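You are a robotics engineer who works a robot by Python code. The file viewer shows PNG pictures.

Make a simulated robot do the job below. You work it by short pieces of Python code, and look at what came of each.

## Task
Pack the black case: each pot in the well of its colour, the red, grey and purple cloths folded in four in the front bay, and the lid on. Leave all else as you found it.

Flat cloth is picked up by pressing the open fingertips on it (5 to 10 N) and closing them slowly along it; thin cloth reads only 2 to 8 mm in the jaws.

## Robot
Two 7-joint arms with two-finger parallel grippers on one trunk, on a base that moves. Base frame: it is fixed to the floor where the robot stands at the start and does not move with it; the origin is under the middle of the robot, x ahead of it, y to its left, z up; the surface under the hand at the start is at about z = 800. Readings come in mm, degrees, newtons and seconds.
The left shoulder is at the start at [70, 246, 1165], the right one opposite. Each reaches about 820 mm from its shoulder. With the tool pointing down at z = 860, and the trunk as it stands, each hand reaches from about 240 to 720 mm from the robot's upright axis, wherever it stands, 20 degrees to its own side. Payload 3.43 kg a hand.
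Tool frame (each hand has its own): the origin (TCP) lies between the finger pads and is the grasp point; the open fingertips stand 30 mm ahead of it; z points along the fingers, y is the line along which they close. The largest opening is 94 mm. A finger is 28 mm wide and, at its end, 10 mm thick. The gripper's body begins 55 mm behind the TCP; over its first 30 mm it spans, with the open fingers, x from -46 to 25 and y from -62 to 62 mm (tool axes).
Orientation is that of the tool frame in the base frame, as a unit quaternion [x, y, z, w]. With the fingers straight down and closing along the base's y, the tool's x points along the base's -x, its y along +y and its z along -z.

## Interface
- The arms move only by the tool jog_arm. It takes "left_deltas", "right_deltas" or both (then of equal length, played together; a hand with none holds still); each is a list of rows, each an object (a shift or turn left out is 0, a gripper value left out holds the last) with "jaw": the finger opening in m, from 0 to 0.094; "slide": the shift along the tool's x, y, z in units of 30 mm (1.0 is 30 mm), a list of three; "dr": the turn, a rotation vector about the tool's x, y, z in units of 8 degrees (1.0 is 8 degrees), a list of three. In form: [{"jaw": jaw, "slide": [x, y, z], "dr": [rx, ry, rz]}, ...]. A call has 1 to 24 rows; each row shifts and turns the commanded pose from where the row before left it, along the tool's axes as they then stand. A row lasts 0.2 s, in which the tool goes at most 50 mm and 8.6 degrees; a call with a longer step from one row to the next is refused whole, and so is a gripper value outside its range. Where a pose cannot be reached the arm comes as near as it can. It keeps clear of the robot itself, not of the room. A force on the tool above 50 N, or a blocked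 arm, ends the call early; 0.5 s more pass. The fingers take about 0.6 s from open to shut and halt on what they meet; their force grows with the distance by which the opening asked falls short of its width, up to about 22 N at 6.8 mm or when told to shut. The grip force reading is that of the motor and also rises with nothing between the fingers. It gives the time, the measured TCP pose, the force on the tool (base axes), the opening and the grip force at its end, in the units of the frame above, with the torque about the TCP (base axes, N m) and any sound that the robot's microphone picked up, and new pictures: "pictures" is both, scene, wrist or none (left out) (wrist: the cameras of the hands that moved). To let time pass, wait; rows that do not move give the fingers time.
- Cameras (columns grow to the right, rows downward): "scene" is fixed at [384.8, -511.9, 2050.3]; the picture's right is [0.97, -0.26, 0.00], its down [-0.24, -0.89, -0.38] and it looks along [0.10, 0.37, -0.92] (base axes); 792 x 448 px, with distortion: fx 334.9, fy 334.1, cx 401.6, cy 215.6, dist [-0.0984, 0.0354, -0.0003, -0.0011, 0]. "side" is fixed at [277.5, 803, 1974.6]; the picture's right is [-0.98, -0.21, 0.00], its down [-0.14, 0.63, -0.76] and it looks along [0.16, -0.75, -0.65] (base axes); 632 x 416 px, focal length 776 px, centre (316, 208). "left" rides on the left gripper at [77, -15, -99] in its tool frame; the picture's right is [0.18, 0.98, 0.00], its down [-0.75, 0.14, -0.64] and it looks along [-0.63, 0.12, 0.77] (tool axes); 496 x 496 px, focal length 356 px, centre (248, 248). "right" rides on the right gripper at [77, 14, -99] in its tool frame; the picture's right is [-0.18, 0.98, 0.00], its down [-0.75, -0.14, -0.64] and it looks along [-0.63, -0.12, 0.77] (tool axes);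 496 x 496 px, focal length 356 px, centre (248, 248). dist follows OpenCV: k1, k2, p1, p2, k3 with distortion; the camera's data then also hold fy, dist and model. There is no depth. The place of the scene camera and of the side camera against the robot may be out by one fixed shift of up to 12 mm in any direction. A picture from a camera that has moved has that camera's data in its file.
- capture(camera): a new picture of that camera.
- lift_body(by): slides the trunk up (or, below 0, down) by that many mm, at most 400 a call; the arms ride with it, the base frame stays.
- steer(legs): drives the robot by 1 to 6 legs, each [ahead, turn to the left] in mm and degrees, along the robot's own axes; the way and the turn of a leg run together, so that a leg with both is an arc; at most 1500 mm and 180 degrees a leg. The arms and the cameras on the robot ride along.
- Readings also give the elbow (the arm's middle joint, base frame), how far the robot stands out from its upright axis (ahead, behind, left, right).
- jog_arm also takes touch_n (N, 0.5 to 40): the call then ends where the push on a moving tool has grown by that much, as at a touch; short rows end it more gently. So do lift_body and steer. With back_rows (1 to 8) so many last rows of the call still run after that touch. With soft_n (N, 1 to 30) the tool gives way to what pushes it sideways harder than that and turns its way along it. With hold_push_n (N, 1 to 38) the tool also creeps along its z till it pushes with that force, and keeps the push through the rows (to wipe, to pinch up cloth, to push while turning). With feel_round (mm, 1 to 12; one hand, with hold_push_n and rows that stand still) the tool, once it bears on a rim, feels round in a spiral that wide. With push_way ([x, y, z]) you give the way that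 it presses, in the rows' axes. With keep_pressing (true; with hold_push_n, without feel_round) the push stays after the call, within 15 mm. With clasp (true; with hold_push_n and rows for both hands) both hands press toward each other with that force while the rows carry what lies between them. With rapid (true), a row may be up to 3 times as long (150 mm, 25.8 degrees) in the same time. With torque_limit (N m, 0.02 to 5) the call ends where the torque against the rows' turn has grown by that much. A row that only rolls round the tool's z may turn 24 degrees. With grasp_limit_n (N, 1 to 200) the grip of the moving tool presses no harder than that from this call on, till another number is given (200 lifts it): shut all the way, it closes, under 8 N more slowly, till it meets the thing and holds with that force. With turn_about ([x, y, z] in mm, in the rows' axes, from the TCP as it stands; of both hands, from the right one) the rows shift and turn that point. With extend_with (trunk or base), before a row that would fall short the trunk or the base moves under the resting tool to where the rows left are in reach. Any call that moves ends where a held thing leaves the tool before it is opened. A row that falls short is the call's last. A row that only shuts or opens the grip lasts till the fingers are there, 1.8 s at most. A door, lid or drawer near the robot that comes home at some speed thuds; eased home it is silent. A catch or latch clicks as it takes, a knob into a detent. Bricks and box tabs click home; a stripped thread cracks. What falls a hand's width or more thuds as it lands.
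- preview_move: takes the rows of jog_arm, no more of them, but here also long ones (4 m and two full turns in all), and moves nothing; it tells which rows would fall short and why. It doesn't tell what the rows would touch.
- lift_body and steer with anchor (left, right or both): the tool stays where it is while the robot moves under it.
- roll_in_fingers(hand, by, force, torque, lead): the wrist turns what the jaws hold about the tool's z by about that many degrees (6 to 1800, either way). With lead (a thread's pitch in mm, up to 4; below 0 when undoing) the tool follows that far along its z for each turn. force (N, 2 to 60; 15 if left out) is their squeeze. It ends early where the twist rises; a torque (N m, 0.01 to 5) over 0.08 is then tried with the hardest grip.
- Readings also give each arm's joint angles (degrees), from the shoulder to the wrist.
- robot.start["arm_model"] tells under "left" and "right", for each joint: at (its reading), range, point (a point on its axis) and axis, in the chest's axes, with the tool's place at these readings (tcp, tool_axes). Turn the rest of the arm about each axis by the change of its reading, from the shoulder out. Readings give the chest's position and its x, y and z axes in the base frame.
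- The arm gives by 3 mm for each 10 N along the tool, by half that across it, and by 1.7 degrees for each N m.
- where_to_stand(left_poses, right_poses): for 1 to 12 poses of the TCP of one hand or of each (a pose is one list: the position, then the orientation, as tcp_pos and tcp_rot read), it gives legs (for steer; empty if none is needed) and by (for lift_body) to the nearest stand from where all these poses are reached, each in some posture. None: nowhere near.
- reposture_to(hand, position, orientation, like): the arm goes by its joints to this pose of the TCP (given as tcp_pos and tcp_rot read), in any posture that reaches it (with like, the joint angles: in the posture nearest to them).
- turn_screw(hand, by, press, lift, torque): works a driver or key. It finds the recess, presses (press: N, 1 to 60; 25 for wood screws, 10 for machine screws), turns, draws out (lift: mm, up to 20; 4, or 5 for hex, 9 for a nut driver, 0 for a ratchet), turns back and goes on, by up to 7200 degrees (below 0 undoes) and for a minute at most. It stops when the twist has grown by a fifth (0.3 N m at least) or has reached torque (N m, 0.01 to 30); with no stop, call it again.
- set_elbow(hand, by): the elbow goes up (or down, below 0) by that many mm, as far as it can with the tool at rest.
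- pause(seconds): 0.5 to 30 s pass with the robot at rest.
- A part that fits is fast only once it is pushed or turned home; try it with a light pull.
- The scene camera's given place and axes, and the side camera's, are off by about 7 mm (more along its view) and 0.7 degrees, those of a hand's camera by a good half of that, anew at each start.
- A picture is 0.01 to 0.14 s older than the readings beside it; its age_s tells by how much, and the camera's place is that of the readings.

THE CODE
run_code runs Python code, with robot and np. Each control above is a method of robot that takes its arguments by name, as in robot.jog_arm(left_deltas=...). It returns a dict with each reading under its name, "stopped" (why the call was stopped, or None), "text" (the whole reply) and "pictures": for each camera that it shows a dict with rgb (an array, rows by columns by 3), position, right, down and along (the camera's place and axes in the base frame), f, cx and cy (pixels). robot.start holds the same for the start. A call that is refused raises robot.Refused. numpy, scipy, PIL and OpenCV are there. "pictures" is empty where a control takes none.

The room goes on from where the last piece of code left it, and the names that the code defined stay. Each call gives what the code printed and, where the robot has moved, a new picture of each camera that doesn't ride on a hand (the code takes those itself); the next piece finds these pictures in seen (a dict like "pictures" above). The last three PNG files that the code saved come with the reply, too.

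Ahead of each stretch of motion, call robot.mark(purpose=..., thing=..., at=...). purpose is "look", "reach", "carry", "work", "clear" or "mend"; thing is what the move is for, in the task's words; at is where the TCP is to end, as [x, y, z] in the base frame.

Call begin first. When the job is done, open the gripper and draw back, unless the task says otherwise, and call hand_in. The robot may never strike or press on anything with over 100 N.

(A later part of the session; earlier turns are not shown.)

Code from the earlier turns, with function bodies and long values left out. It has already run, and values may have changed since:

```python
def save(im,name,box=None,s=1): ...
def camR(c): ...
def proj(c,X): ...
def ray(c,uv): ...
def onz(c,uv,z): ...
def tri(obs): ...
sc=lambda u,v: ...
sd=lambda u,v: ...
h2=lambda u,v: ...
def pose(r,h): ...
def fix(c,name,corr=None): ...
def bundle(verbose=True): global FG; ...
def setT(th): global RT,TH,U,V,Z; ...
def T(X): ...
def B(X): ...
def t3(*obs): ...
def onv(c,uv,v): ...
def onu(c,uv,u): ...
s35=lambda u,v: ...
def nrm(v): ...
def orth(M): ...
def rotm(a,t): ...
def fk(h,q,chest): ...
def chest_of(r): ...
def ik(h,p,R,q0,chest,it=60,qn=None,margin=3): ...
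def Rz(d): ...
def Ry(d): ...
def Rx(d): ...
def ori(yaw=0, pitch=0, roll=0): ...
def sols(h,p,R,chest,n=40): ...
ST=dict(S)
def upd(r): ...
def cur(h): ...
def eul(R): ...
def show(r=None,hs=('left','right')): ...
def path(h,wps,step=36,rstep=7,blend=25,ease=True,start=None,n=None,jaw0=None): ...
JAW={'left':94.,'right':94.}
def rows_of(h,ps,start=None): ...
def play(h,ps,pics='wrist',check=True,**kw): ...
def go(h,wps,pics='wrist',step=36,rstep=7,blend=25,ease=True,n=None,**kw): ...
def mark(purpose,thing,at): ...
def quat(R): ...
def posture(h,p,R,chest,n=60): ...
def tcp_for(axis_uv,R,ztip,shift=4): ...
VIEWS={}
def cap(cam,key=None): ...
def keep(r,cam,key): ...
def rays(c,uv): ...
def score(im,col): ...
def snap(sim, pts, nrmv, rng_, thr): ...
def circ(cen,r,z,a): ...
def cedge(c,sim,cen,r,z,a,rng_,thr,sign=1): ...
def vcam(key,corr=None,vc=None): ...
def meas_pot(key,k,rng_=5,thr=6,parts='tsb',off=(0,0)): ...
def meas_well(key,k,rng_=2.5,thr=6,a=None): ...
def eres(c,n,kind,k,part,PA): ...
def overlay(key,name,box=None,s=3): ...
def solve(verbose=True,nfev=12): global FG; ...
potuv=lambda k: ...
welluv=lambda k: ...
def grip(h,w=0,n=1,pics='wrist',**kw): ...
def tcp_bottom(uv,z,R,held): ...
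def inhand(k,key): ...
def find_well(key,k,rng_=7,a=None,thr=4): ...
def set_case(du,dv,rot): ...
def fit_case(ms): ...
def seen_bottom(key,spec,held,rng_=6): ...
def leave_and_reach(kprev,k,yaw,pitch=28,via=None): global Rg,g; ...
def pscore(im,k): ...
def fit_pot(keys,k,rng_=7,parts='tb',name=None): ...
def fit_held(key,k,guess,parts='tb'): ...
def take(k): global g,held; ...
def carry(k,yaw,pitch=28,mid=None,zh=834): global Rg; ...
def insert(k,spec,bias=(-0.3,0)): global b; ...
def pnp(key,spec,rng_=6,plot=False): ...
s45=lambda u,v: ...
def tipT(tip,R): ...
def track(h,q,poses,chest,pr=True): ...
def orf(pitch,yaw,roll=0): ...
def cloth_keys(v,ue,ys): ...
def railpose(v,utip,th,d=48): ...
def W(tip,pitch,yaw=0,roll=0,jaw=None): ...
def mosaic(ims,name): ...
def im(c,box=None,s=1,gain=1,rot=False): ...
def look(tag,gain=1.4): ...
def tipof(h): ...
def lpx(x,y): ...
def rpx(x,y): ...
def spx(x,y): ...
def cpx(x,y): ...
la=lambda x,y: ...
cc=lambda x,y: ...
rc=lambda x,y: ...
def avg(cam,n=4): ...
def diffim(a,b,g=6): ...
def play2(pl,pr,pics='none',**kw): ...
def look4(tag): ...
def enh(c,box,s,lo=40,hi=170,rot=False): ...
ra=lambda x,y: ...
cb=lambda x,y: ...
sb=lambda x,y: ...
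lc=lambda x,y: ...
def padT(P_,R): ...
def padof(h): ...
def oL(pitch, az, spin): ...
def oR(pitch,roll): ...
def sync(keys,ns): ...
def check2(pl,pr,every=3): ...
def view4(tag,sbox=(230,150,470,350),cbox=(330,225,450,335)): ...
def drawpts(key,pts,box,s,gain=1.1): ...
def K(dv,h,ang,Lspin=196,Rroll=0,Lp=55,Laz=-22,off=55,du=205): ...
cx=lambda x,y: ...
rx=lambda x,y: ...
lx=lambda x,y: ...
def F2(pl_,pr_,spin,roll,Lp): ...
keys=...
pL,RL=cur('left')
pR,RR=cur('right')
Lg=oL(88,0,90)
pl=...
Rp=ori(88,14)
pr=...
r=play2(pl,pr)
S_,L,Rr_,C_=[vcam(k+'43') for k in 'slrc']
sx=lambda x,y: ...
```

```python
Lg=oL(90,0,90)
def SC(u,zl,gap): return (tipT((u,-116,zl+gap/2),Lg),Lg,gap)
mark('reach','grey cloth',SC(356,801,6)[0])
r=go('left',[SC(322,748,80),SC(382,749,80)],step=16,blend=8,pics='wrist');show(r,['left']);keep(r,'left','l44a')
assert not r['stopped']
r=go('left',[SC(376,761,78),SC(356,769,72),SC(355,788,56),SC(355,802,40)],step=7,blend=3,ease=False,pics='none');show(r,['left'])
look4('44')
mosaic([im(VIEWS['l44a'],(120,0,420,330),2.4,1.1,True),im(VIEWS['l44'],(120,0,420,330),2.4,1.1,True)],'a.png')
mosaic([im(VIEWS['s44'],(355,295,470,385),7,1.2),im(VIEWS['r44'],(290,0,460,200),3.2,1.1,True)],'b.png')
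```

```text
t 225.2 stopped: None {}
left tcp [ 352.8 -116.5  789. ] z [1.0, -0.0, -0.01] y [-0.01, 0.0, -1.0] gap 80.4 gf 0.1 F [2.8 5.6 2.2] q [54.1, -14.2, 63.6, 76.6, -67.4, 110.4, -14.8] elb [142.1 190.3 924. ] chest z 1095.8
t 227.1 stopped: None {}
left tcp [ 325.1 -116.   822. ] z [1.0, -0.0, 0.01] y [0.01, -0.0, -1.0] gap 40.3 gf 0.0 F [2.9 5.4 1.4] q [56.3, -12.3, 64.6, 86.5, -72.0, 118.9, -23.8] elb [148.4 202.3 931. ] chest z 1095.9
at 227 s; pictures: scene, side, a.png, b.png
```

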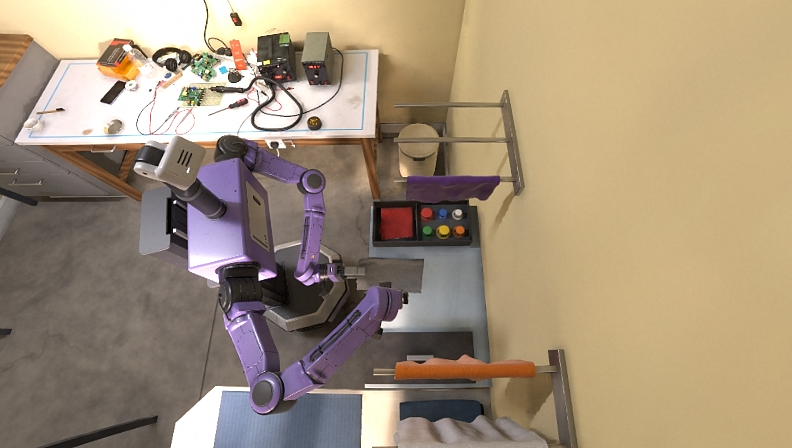

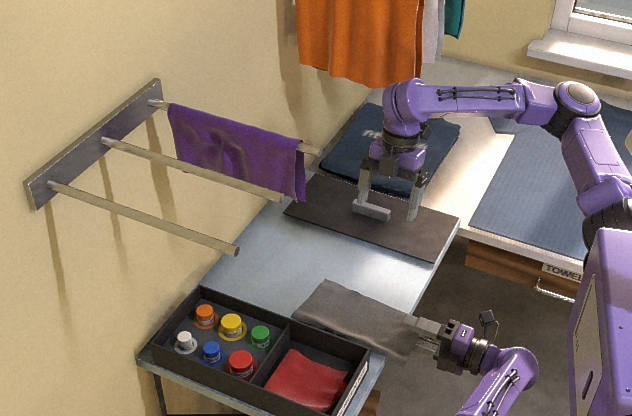

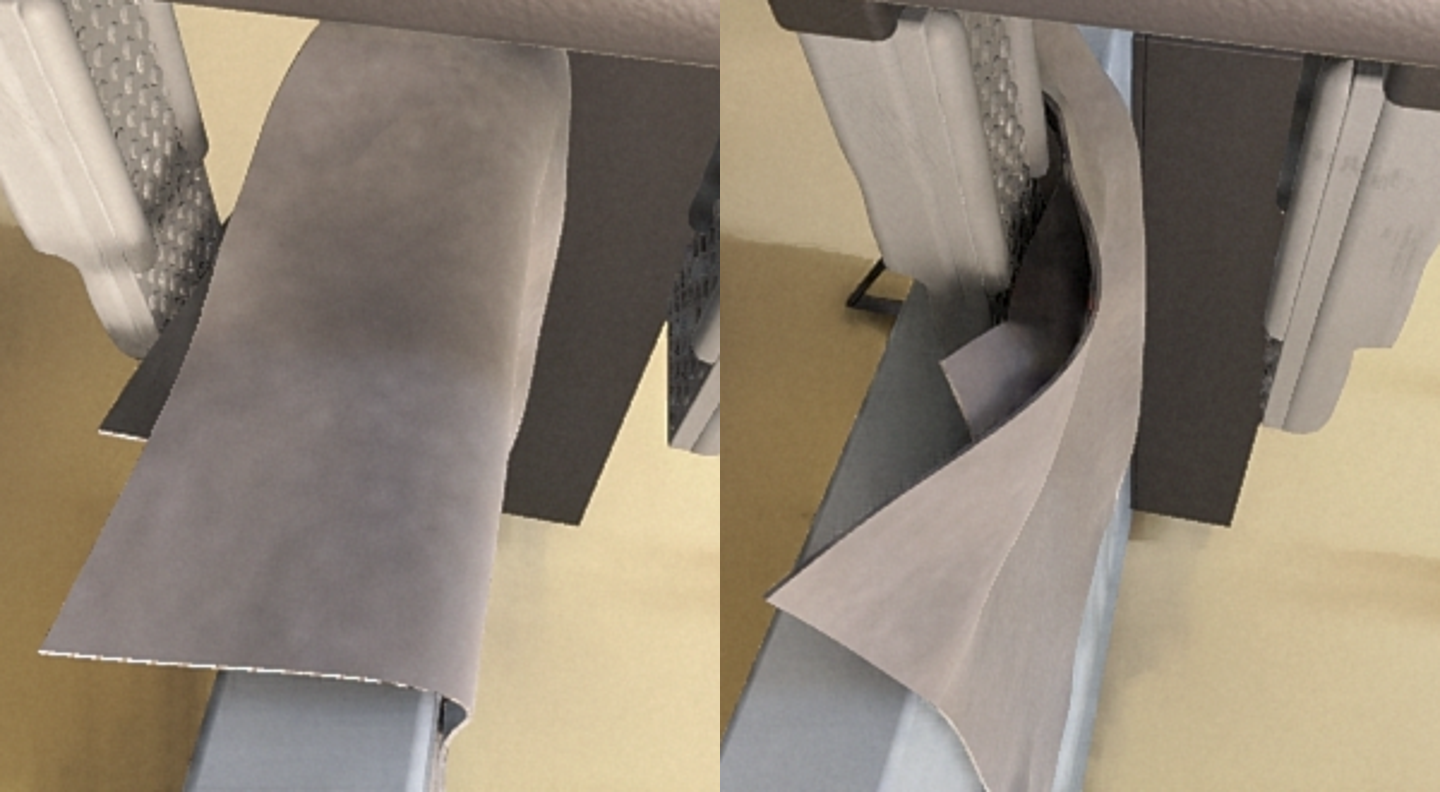

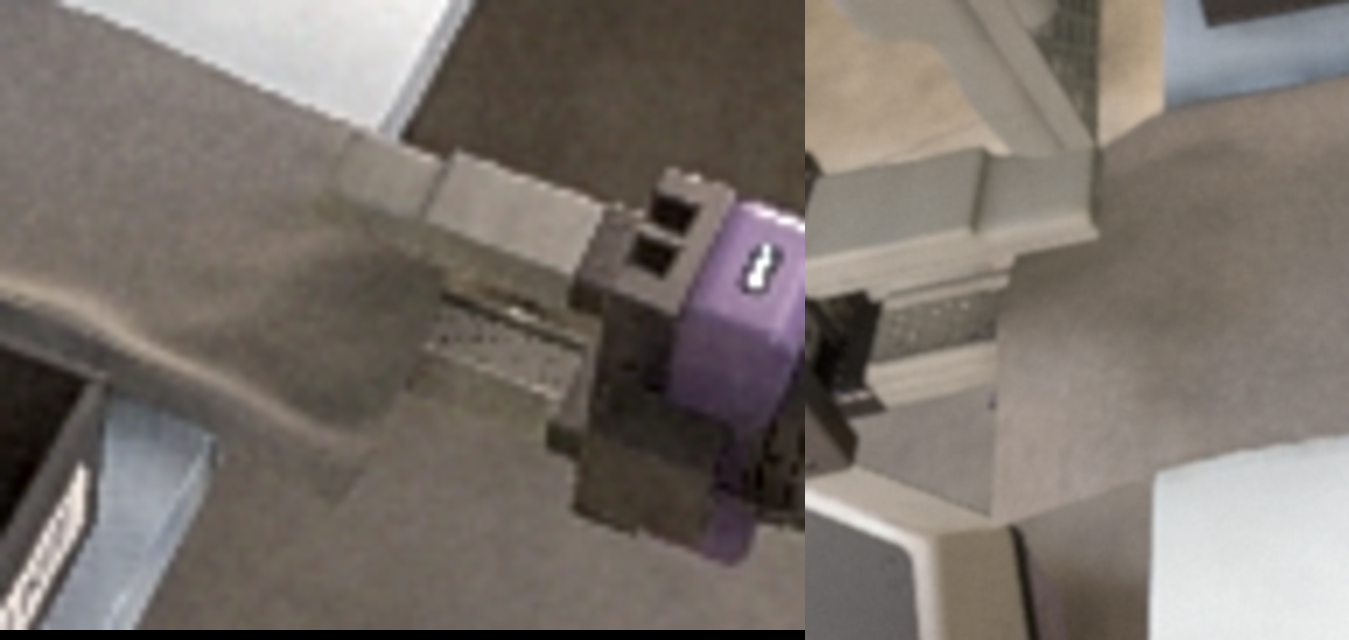

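```python
la=lambda x,y:(420-x/2.4,330-y/2.4);lb=lambda x,y:(420-(x-720)/2.4,330-y/2.4);rb=lambda x,y:(460-(x-805)/3.2,200-y/3.2)
print('under corner before',t3((vcam('l43'),lx(232,463)),(vcam('l44a'),la(99,433))))
print('top corner before',t3((vcam('r43'),rx(1004,527)),(vcam('l44a'),la(39,653))))
print('top corner now',t3((vcam('r44'),rb(995,517)),(vcam('l44'),lb(764,600))))
print('under corner now',t3((vcam('r44'),rb(990,403)),(vcam('l44'),lb(940,360))))
for u_ in(320,335,350): print(u_,onu(vcam('l44'),lb(940,360),u_),onu(vcam('l44'),lb(1008,321),u_),onu(vcam('l44'),lb(1090,300),u_))
enh(VIEWS['l44'],(235,110,350,320),6,5,170,True).save('a.png')
enh(VIEWS['r44'],(340,20,460,140),7,60,190,True).save('b.png')
```

```text
under corner before (array([ 351.6, -154.9,  756.3]), [array([ 0.2, -0.1]), array([-0.4,  0.1])])
top corner before (array([ 341.8, -180. ,  764.2]), [array([-0. ,  0.4]), array([ 1. , -1.2])])
top corner now (array([ 318.5, -173.6,  793.7]), [array([ 0. , -0.6]), array([-1.6,  1.6])])
under corner now (array([ 316.3, -146.3,  802.8]), [array([0.1, 0.3]), array([ 0.8, -0.7])])
320 [ 320.  -144.2  801.7] [ 320.  -137.3  808.4] [ 320.  -132.3  818. ]
335 [ 335.  -136.9  796.6] [ 335.  -128.9  804.4] [ 335.  -123.1  815.5]
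350 [ 350.  -129.6  791.5] [ 350.  -120.5  800.3] [ 350.  -113.9  813. ]
at 227 s; pictures: a.png, b.png
```

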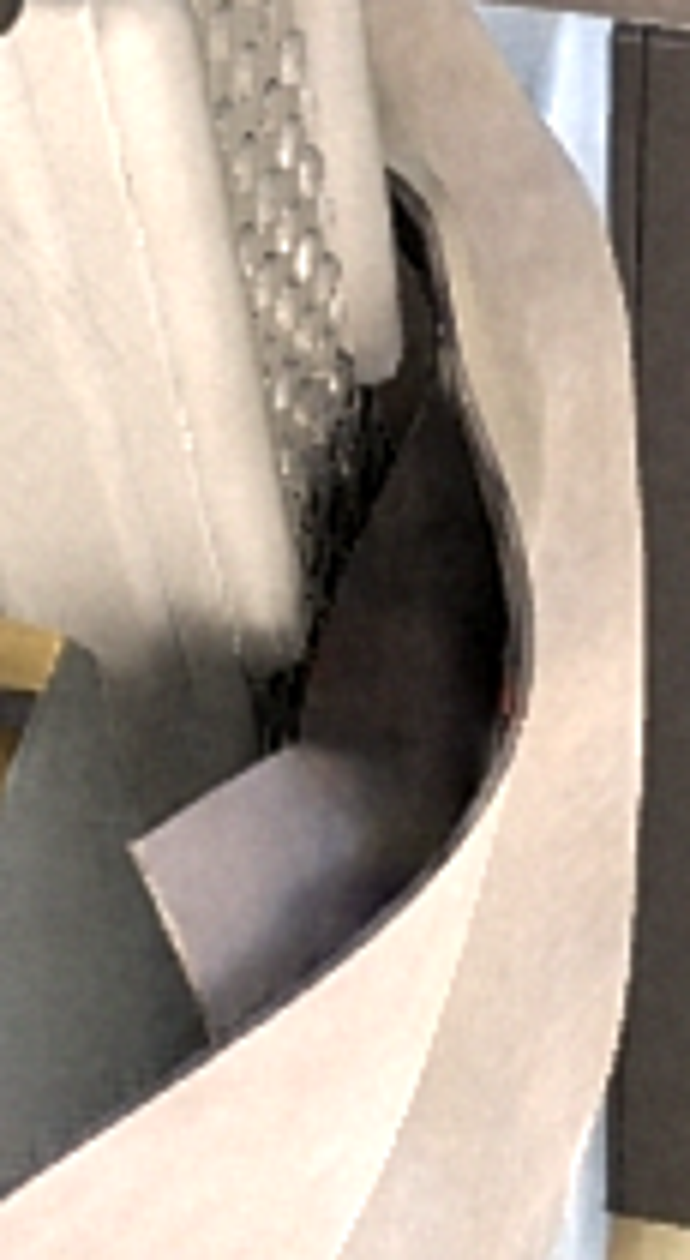

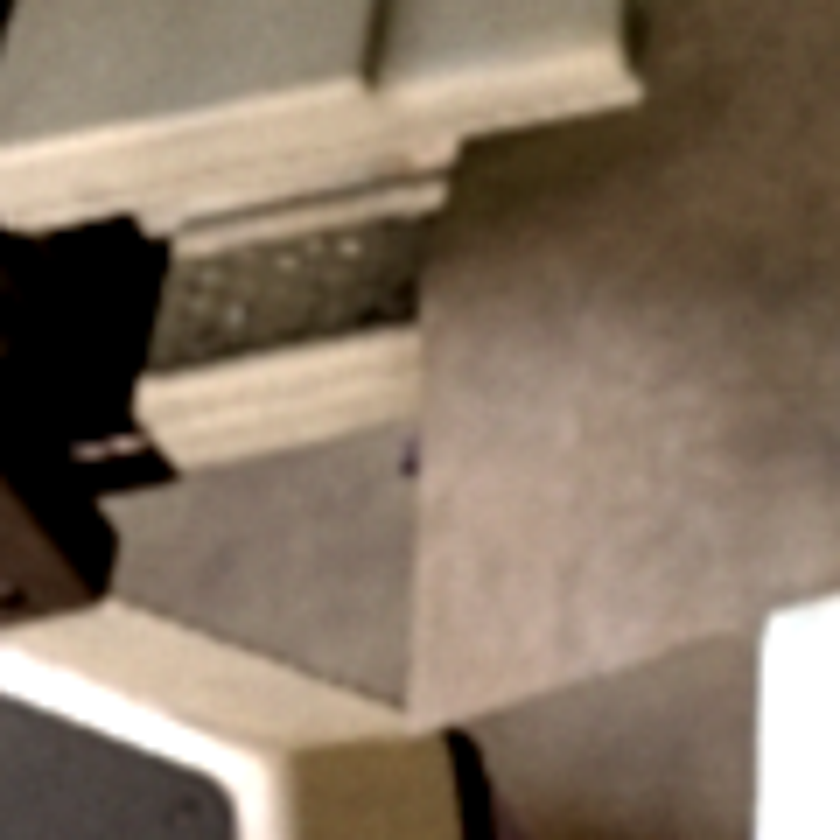

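```python
import inspect
print(cur('left'),tipof('left'),JAW)
for c in ['left','right','side','scene']:
    cap(c,'n0'+c)
from PIL import Image
print([ (k,VIEWS[k].keys()) for k in ['n0left']] if isinstance(VIEWS['n0left'],dict) else type(VIEWS['n0left']))
```

```text
(array([ 325.1, -116. ,  822. ]), array([[-0.3,  0. ,  1. ],
       [-1. , -0. , -0.3],
       [ 0. , -1. ,  0. ]])) [ 355.1 -116.1  822.2] {'left': 40.0, 'right': 94.0}
[('n0left', dict_keys(['position', 'right', 'down', 'along', 'f', 'cx', 'cy', 'age_s', 'rgb', 'cam', 'tool']))]
at 227 s; pictures: none, as the robot has not moved
```

```python
mosaic([im(VIEWS['n0left'],(0,0,496,496),1.5,1.1,True),im(VIEWS['n0right'],(0,0,496,496),1.5,1.1,True)],'a.png')
mosaic([im(VIEWS['n0side'],(130,100,530,416),2.2,1.1),im(VIEWS['n0scene'],(300,150,500,340),3.6,1.1)],'b.png')
```

```text
at 227 s; pictures: a.png, b.png
```

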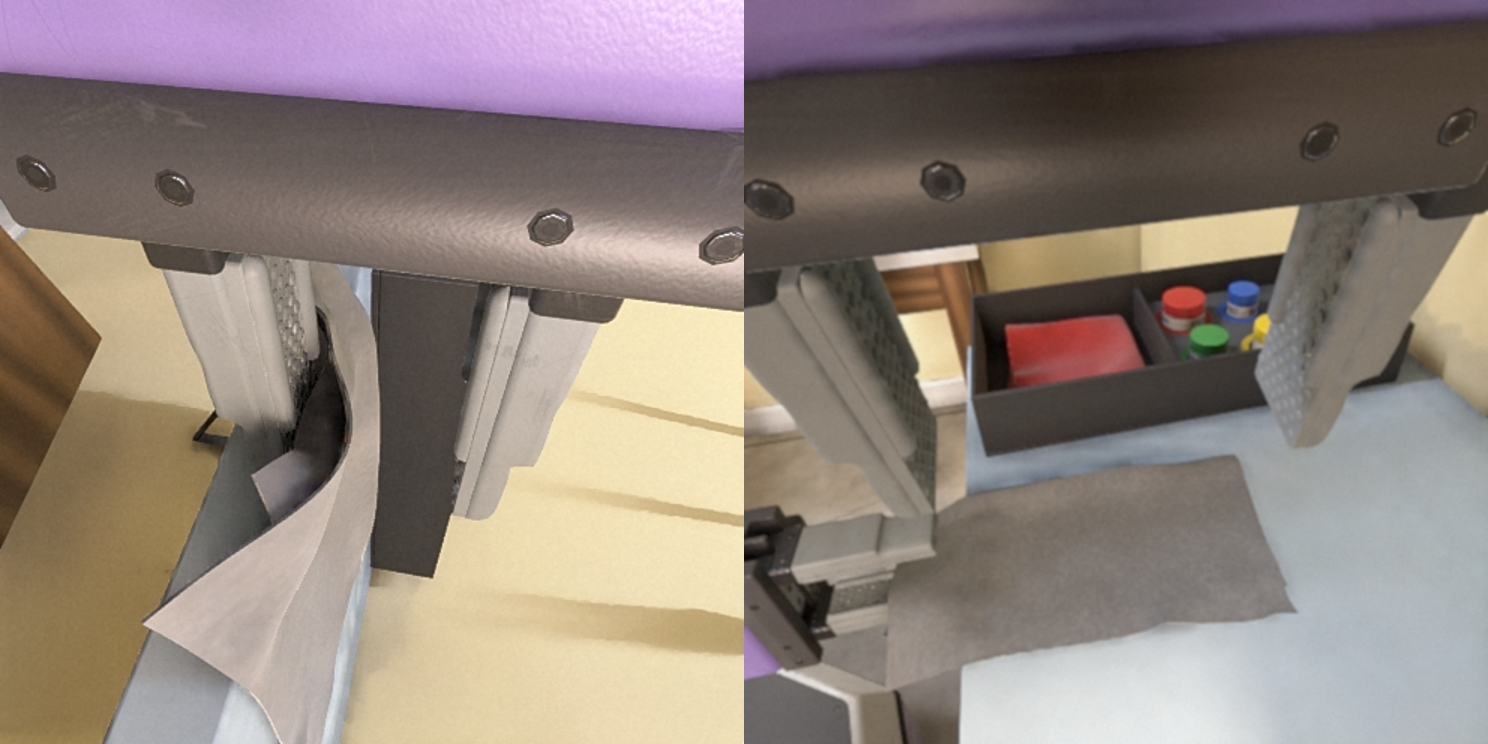

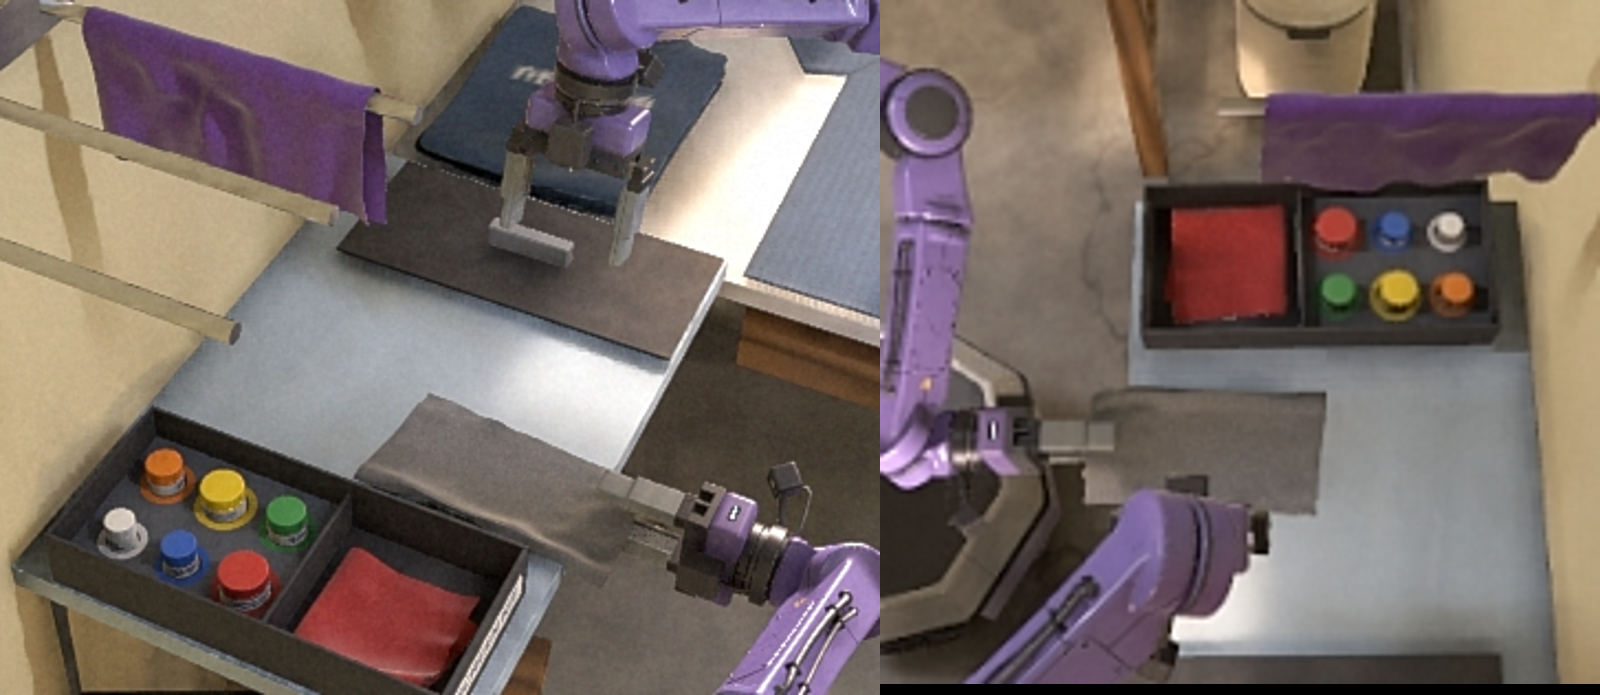

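```python
mark('reach','grey cloth',(325,-116,805))
ps=[SC(355,802,32),SC(355.5,802,23),SC(356,802,14),(tipT((356,-116,805),Lg),Lg,0),(tipT((356,-116,805),Lg),Lg,0)]
r=play('left',ps,'none')
show(r,['left'])
look4('g1')
mosaic([im(VIEWS['lg1'],(0,0,496,350),1.8,1.1,True),im(VIEWS['rg1'],(230,0,496,220),3,1.1,True)],'a.png')
mosaic([im(VIEWS['sg1'],(270,260,470,400),4.5,1.1),im(VIEWS['cg1'],(330,240,450,310),6.5,1.1)],'b.png')
```

```text
t 228.5 stopped: None {}
left tcp [ 325.7 -116.   805.3] z [1.0, 0.0, -0.0] y [-0.0, -0.0, -1.0] gap 6.5 gf 3.5 F [2.8 5.6 2.2] q [54.8, -13.1, 63.3, 83.5, -71.6, 118.2, -21.6] elb [143.5 196.9 926. ] chest z 1095.9
at 229 s; pictures: scene, side, a.png, b.png
```

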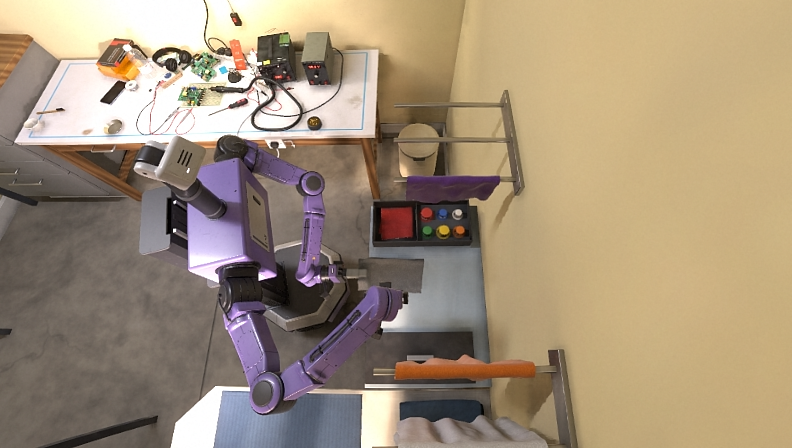

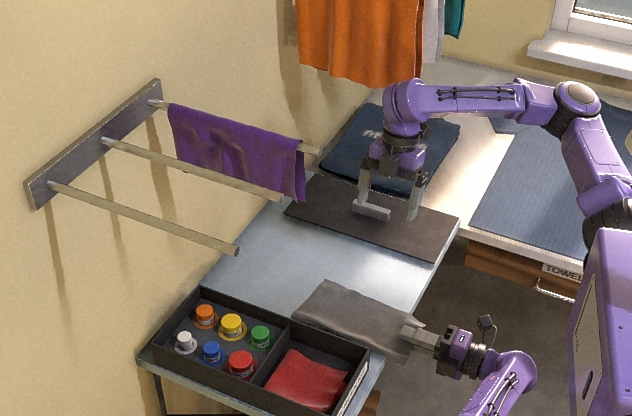

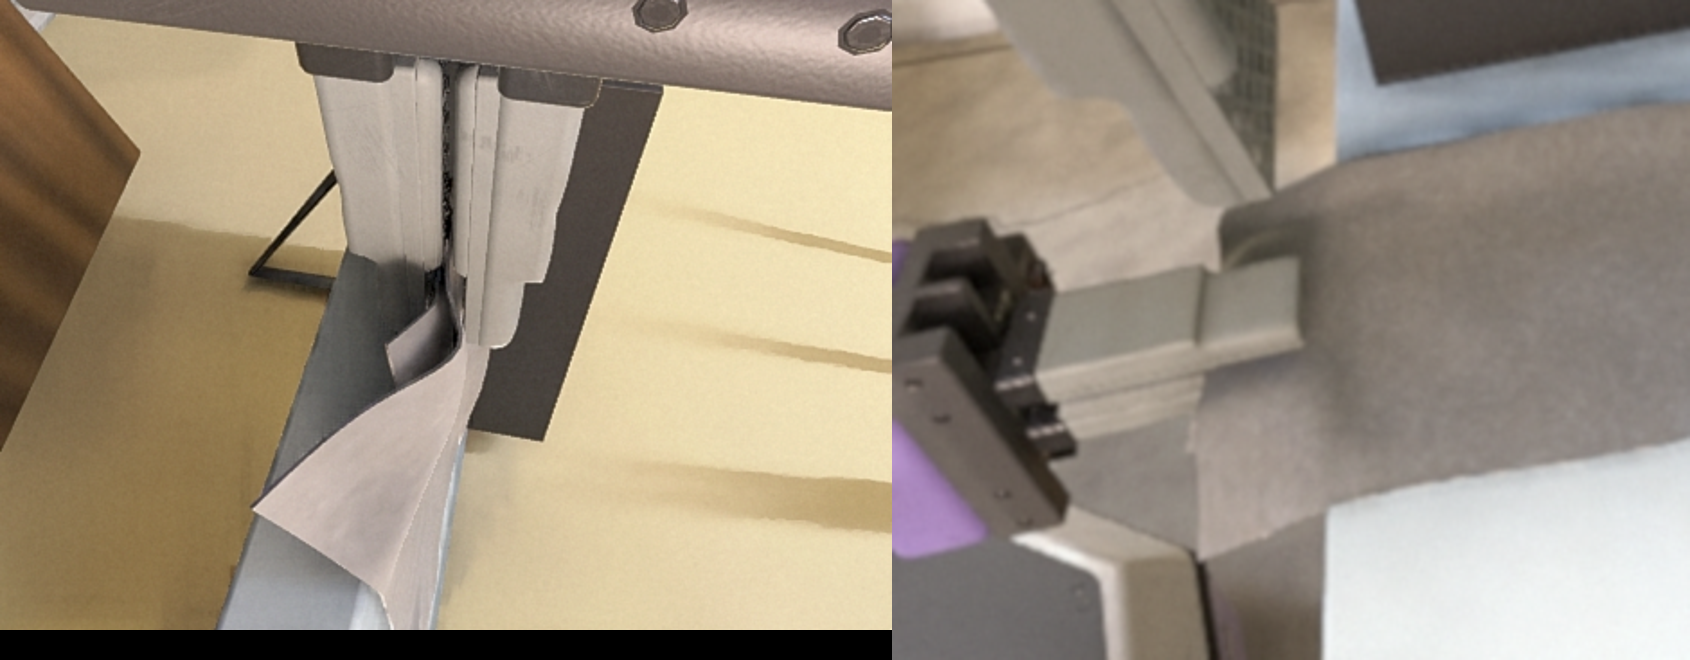

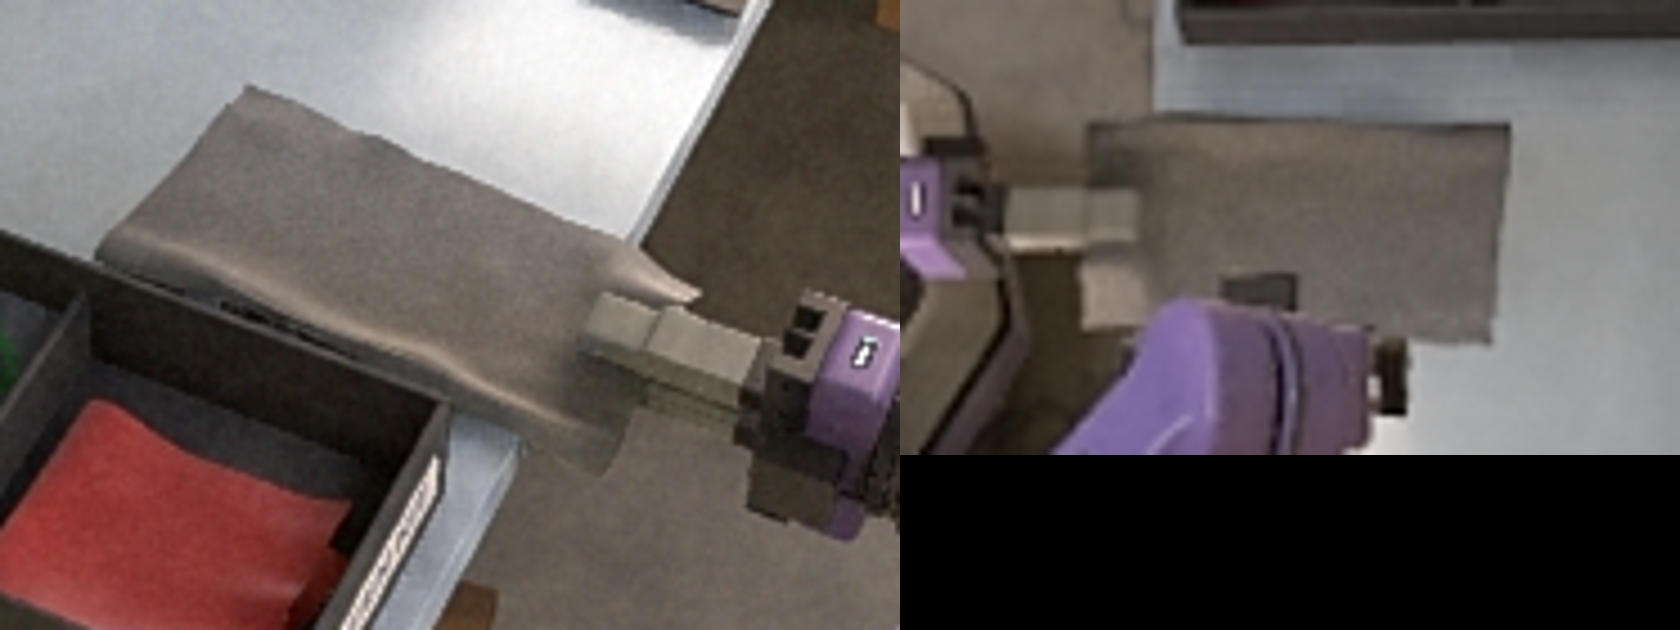

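```python
r=grip('left',0,1,'none',grasp_limit_n=200)
show(r,['left'])
if ST['left_finger_force']>12:
    mark('carry','grey cloth',(330,68,1040))
    r=go('left',[W((355,-116,840),84,90),W((352,-116,895),64,90)],'none',step=26)
    show(r,['left'])
look4('g2')
mosaic([im(VIEWS['lg2'],(0,0,496,350),1.8,1.1,True),im(VIEWS['rg2'],(150,0,496,300),2.2,1.1,True)],'a.png')
mosaic([im(VIEWS['sg2'],(270,240,490,400),4,1.1),im(VIEWS['cg2'],(330,240,450,310),6.5,1.1)],'b.png')
```

```text
t 230.5 stopped: None {}
left tcp [ 325.7 -115.8  805.3] z [1.0, 0.0, -0.0] y [-0.0, -0.0, -1.0] gap 6.5 gf 3.6 F [2.2 5.3 2. ] q [54.8, -13.1, 63.4, 83.5, -71.5, 118.1, -21.6] elb [143.5 196.9 926. ] chest z 1095.9
at 231 s; pictures: scene, side, a.png, b.png
```

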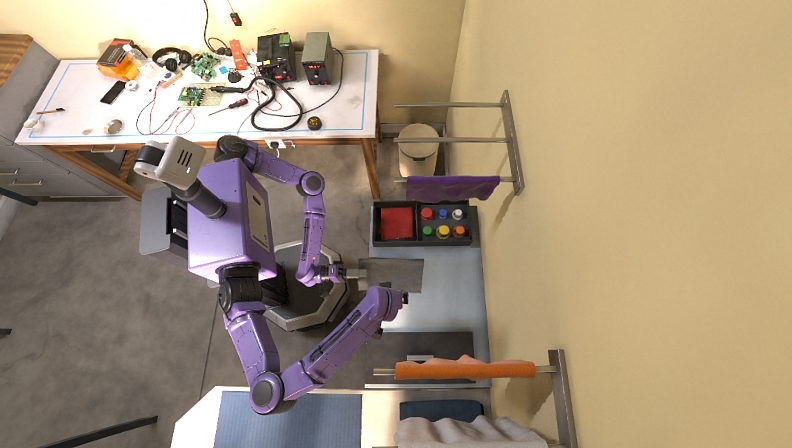

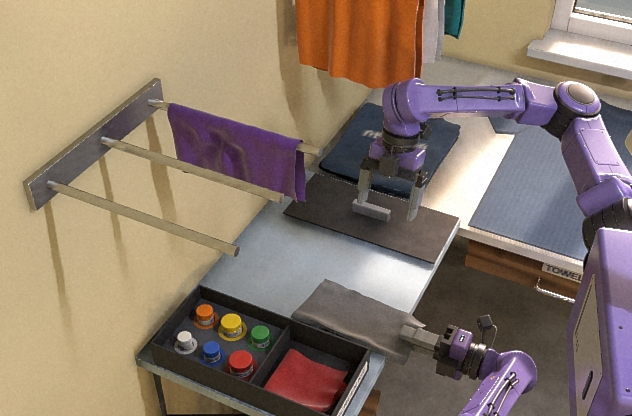

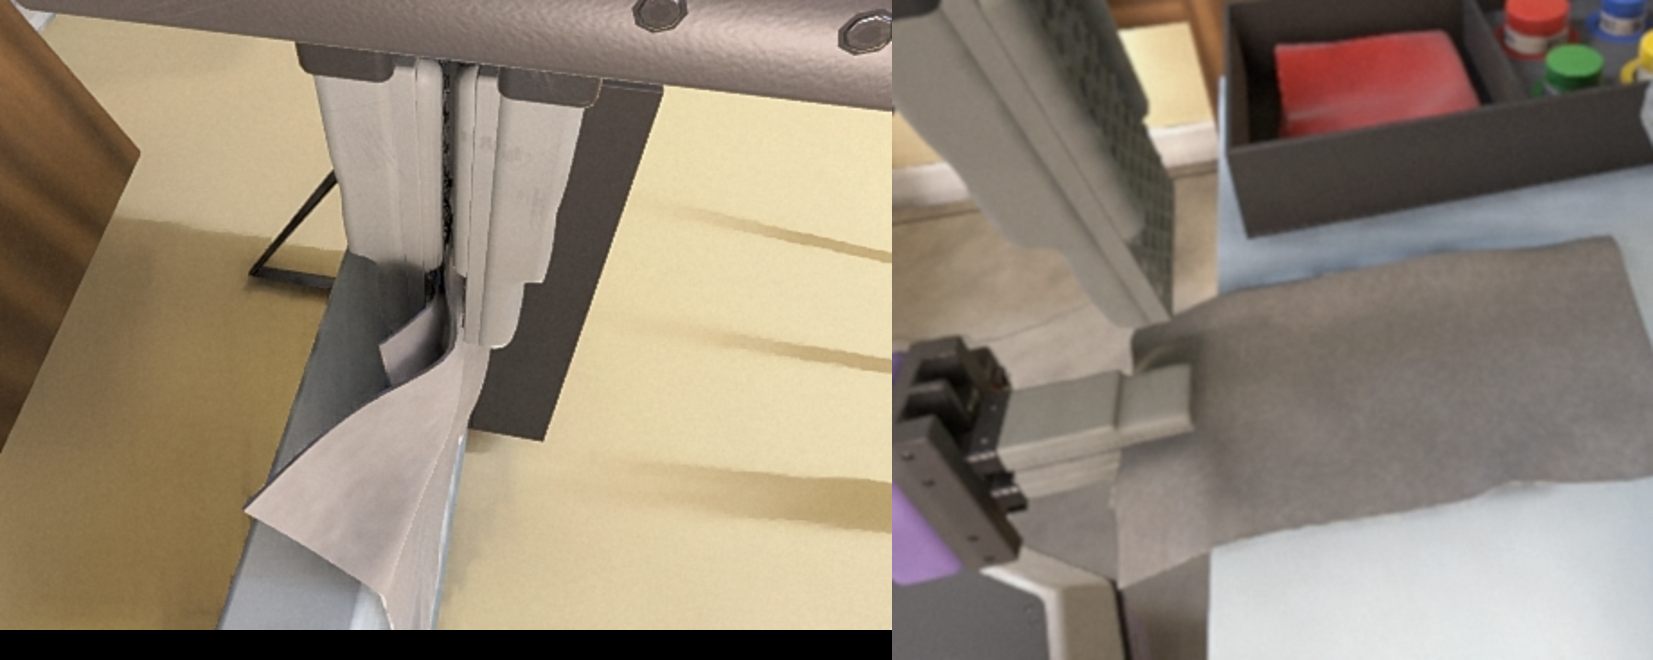

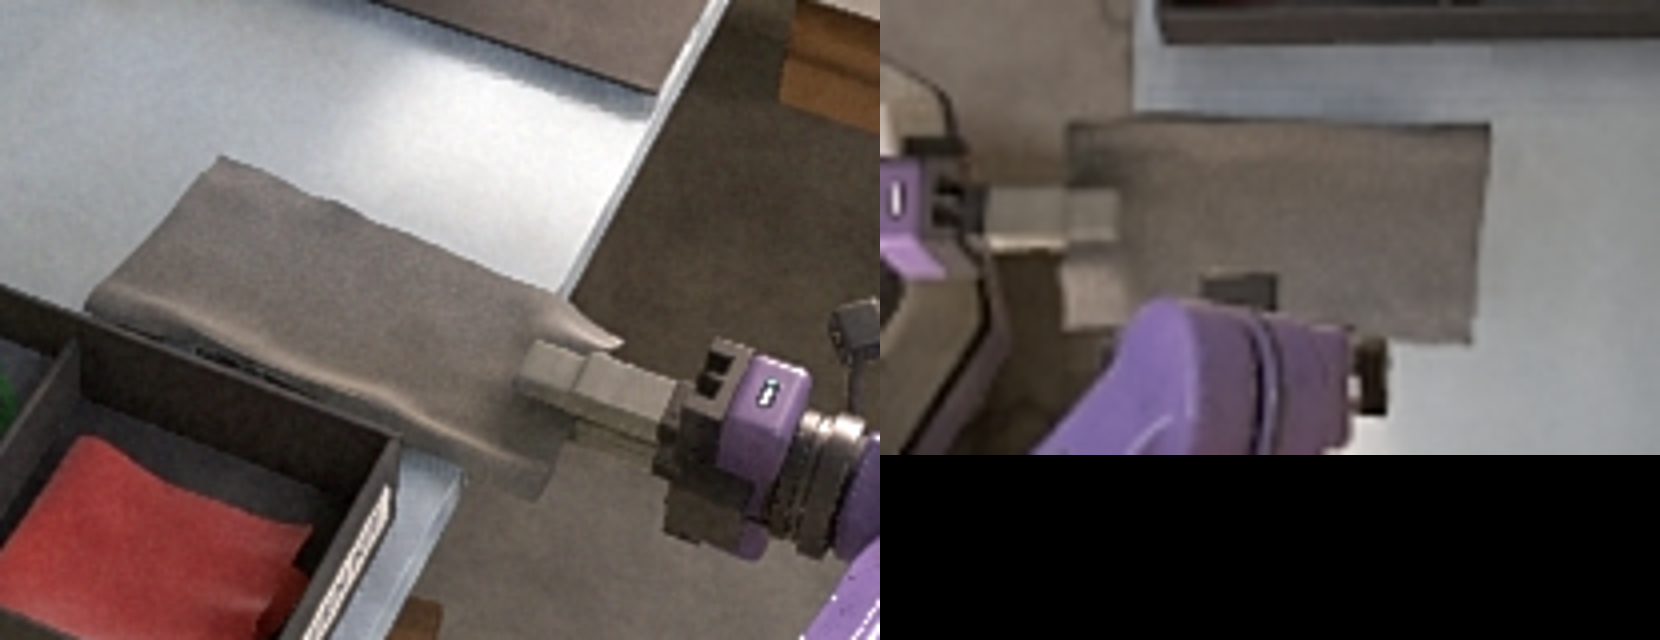

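```python
mark('carry','grey cloth',(330,68,1040))
r=go('left',[W((356,-116,840),84,90),W((358,-116,895),62,90)],'none',step=26)
show(r,['left'])
look4('g2')
mosaic([im(VIEWS['lg2'],(0,0,496,350),1.8,1.1,True),im(VIEWS['rg2'],(150,0,496,300),2.2,1.1,True)],'a.png')
mosaic([im(VIEWS['sg2'],(270,240,490,400),4,1.1),im(VIEWS['cg2'],(330,240,450,310),6.5,1.1)],'b.png')
```

```text
t 232.6 stopped: None {}
left tcp [ 331.1 -116.6  908.9] z [0.88, -0.0, -0.47] y [-0.47, 0.01, -0.88] gap 6.5 gf 3.3 F [1.8 3.7 0.9] q [62.1, -9.6, 88.1, 101.8, -41.6, 122.4, -47.3] elb [169.1 217.9 964. ] chest z 1096.1
at 233 s; pictures: scene, side, a.png, b.png
```

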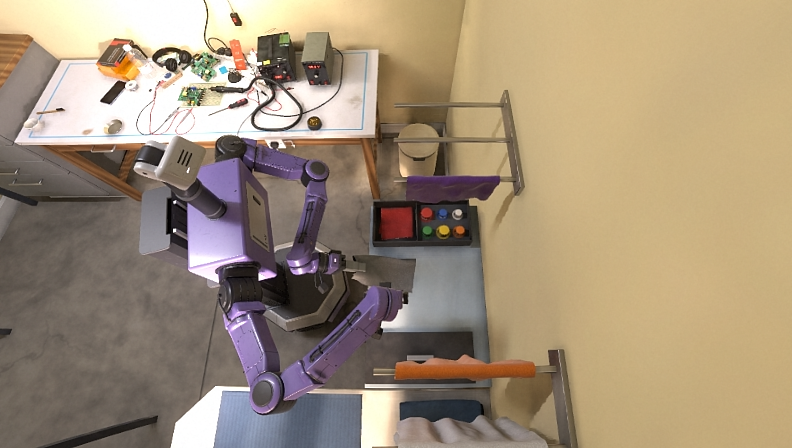

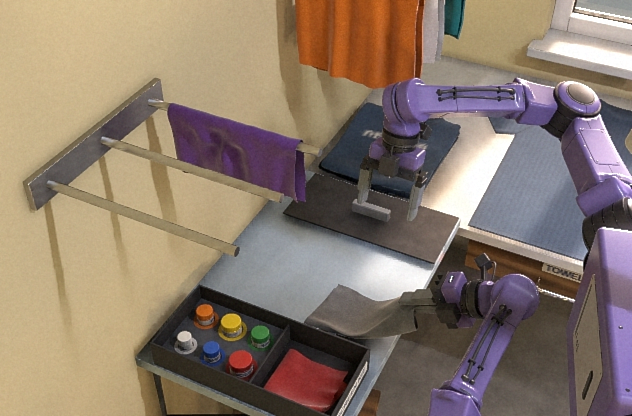

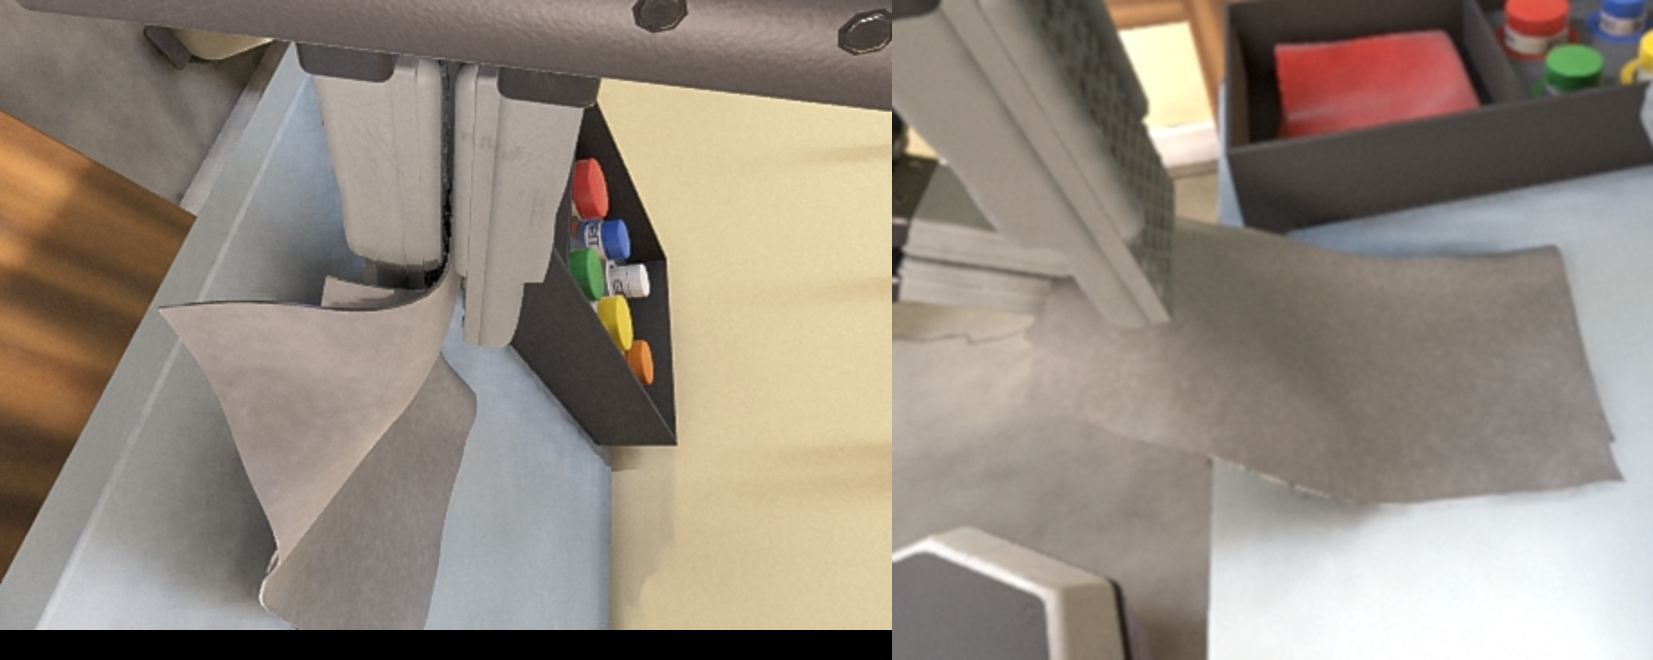

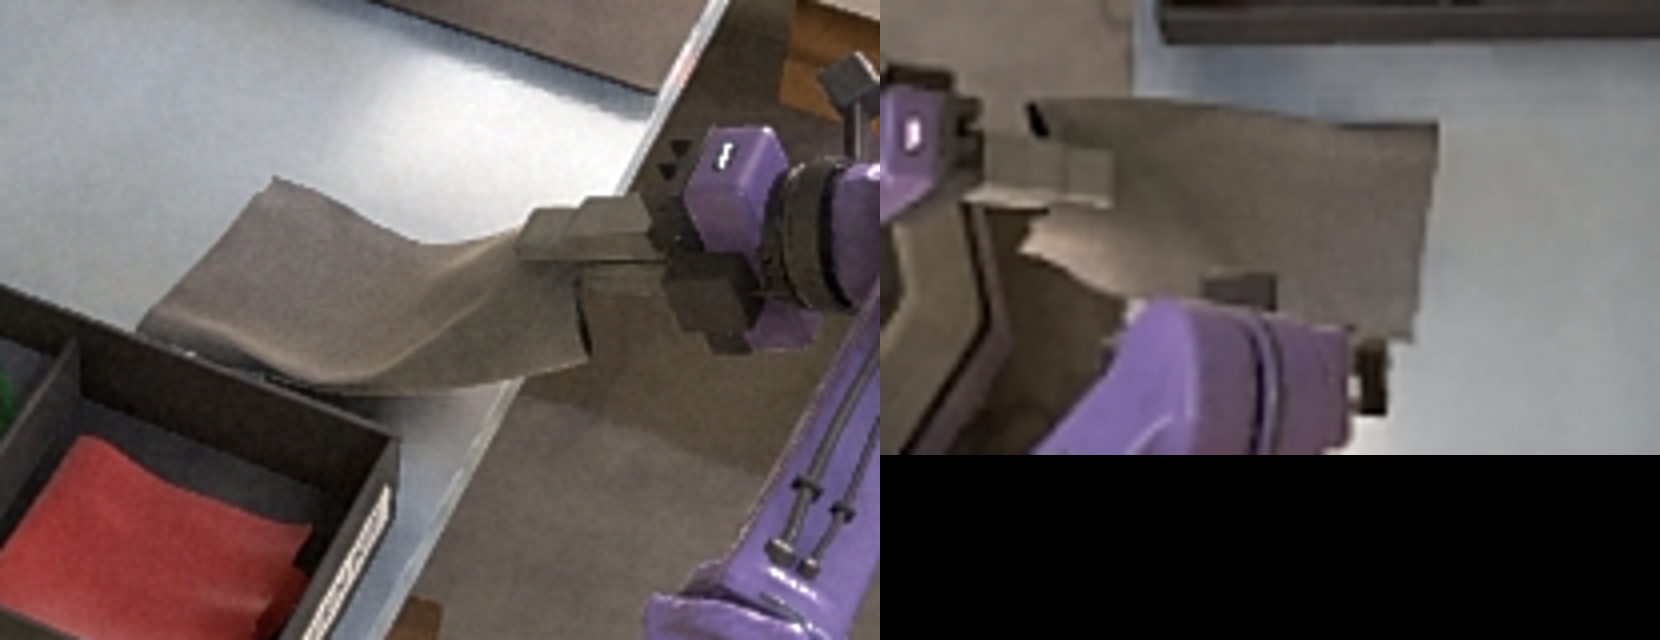

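```python
wps=[W((352,-114,960),40,90),W((342,-105,1022),18,90),W((335,-35,1032),10,90),W((335,68,1020),8,90)]
ps=path('left',wps,step=24,rstep=6)
out,w=track('left',np.array(ST['left_joint angles']),[(p,R) for p,R,j in ps],chest_of(ST),False)
for o in out[::3]+out[-1:]: print('   ',o[0].round().astype(int),'%.1f'%o[1],'elb',o[2].round(),'wr',o[3].round())
print(len(ps),w)
if w<1.5:
    mark('carry','grey cloth',wps[-1][0])
    r=play('left',ps,'none')
    show(r,['left'])
    look4('g3')
    mosaic([im(VIEWS['lg3'],(0,0,496,400),1.6,1.1,True),im(VIEWS['rg3'],(100,0,496,330),2.0,1.1,True)],'a.png')
    mosaic([im(VIEWS['sg3'],(230,220,470,416),3.4,1.1),im(VIEWS['cg3'],(320,170,450,270),6.5,1.1)],'b.png')
```

```text
[ 63 -10  91 102 -38 124 -50] 0.0 elb [171. 216. 969.] wr [ 169. -116. 1017.]
    [ 69 -14 104  98 -23 135 -64] 0.0 elb [ 186.  202. 1007.] wr [ 205. -114. 1117.]
    [ 79 -17 115  87  -9 146 -76] 0.0 elb [ 195.  190. 1056.] wr [ 252. -108. 1201.]
    [ 85 -12 119  85   0 155 -84] 0.0 elb [ 201.  218. 1084.] wr [ 286.  -66. 1241.]
    [ 85   0 119  92   5 159 -89] 0.0 elb [ 197.  277. 1083.] wr [ 299.    1. 1245.]
    [ 83  10 120  99   8 159 -93] 0.0 elb [ 184.  328. 1074.] wr [ 304.   61. 1239.]
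    [ 82  11 121 100   8 159 -93] 0.0 elb [ 182.  334. 1073.] wr [ 304.   68. 1238.]
17 0.022566893631159185
t 237.1 stopped: None {}
left tcp [ 330.2   68.5 1048.6] z [0.15, -0.01, -0.99] y [-0.99, -0.0, -0.15] gap 6.5 gf 3.6 F [0.1 0.3 0.5] q [88.3, 14.9, 114.3, 100.4, 28.0, 143.2, -78.3] elb [ 175.6  349.6 1100. ] chest z 1096.8
at 238 s; pictures: scene, side, a.png, b.png
```

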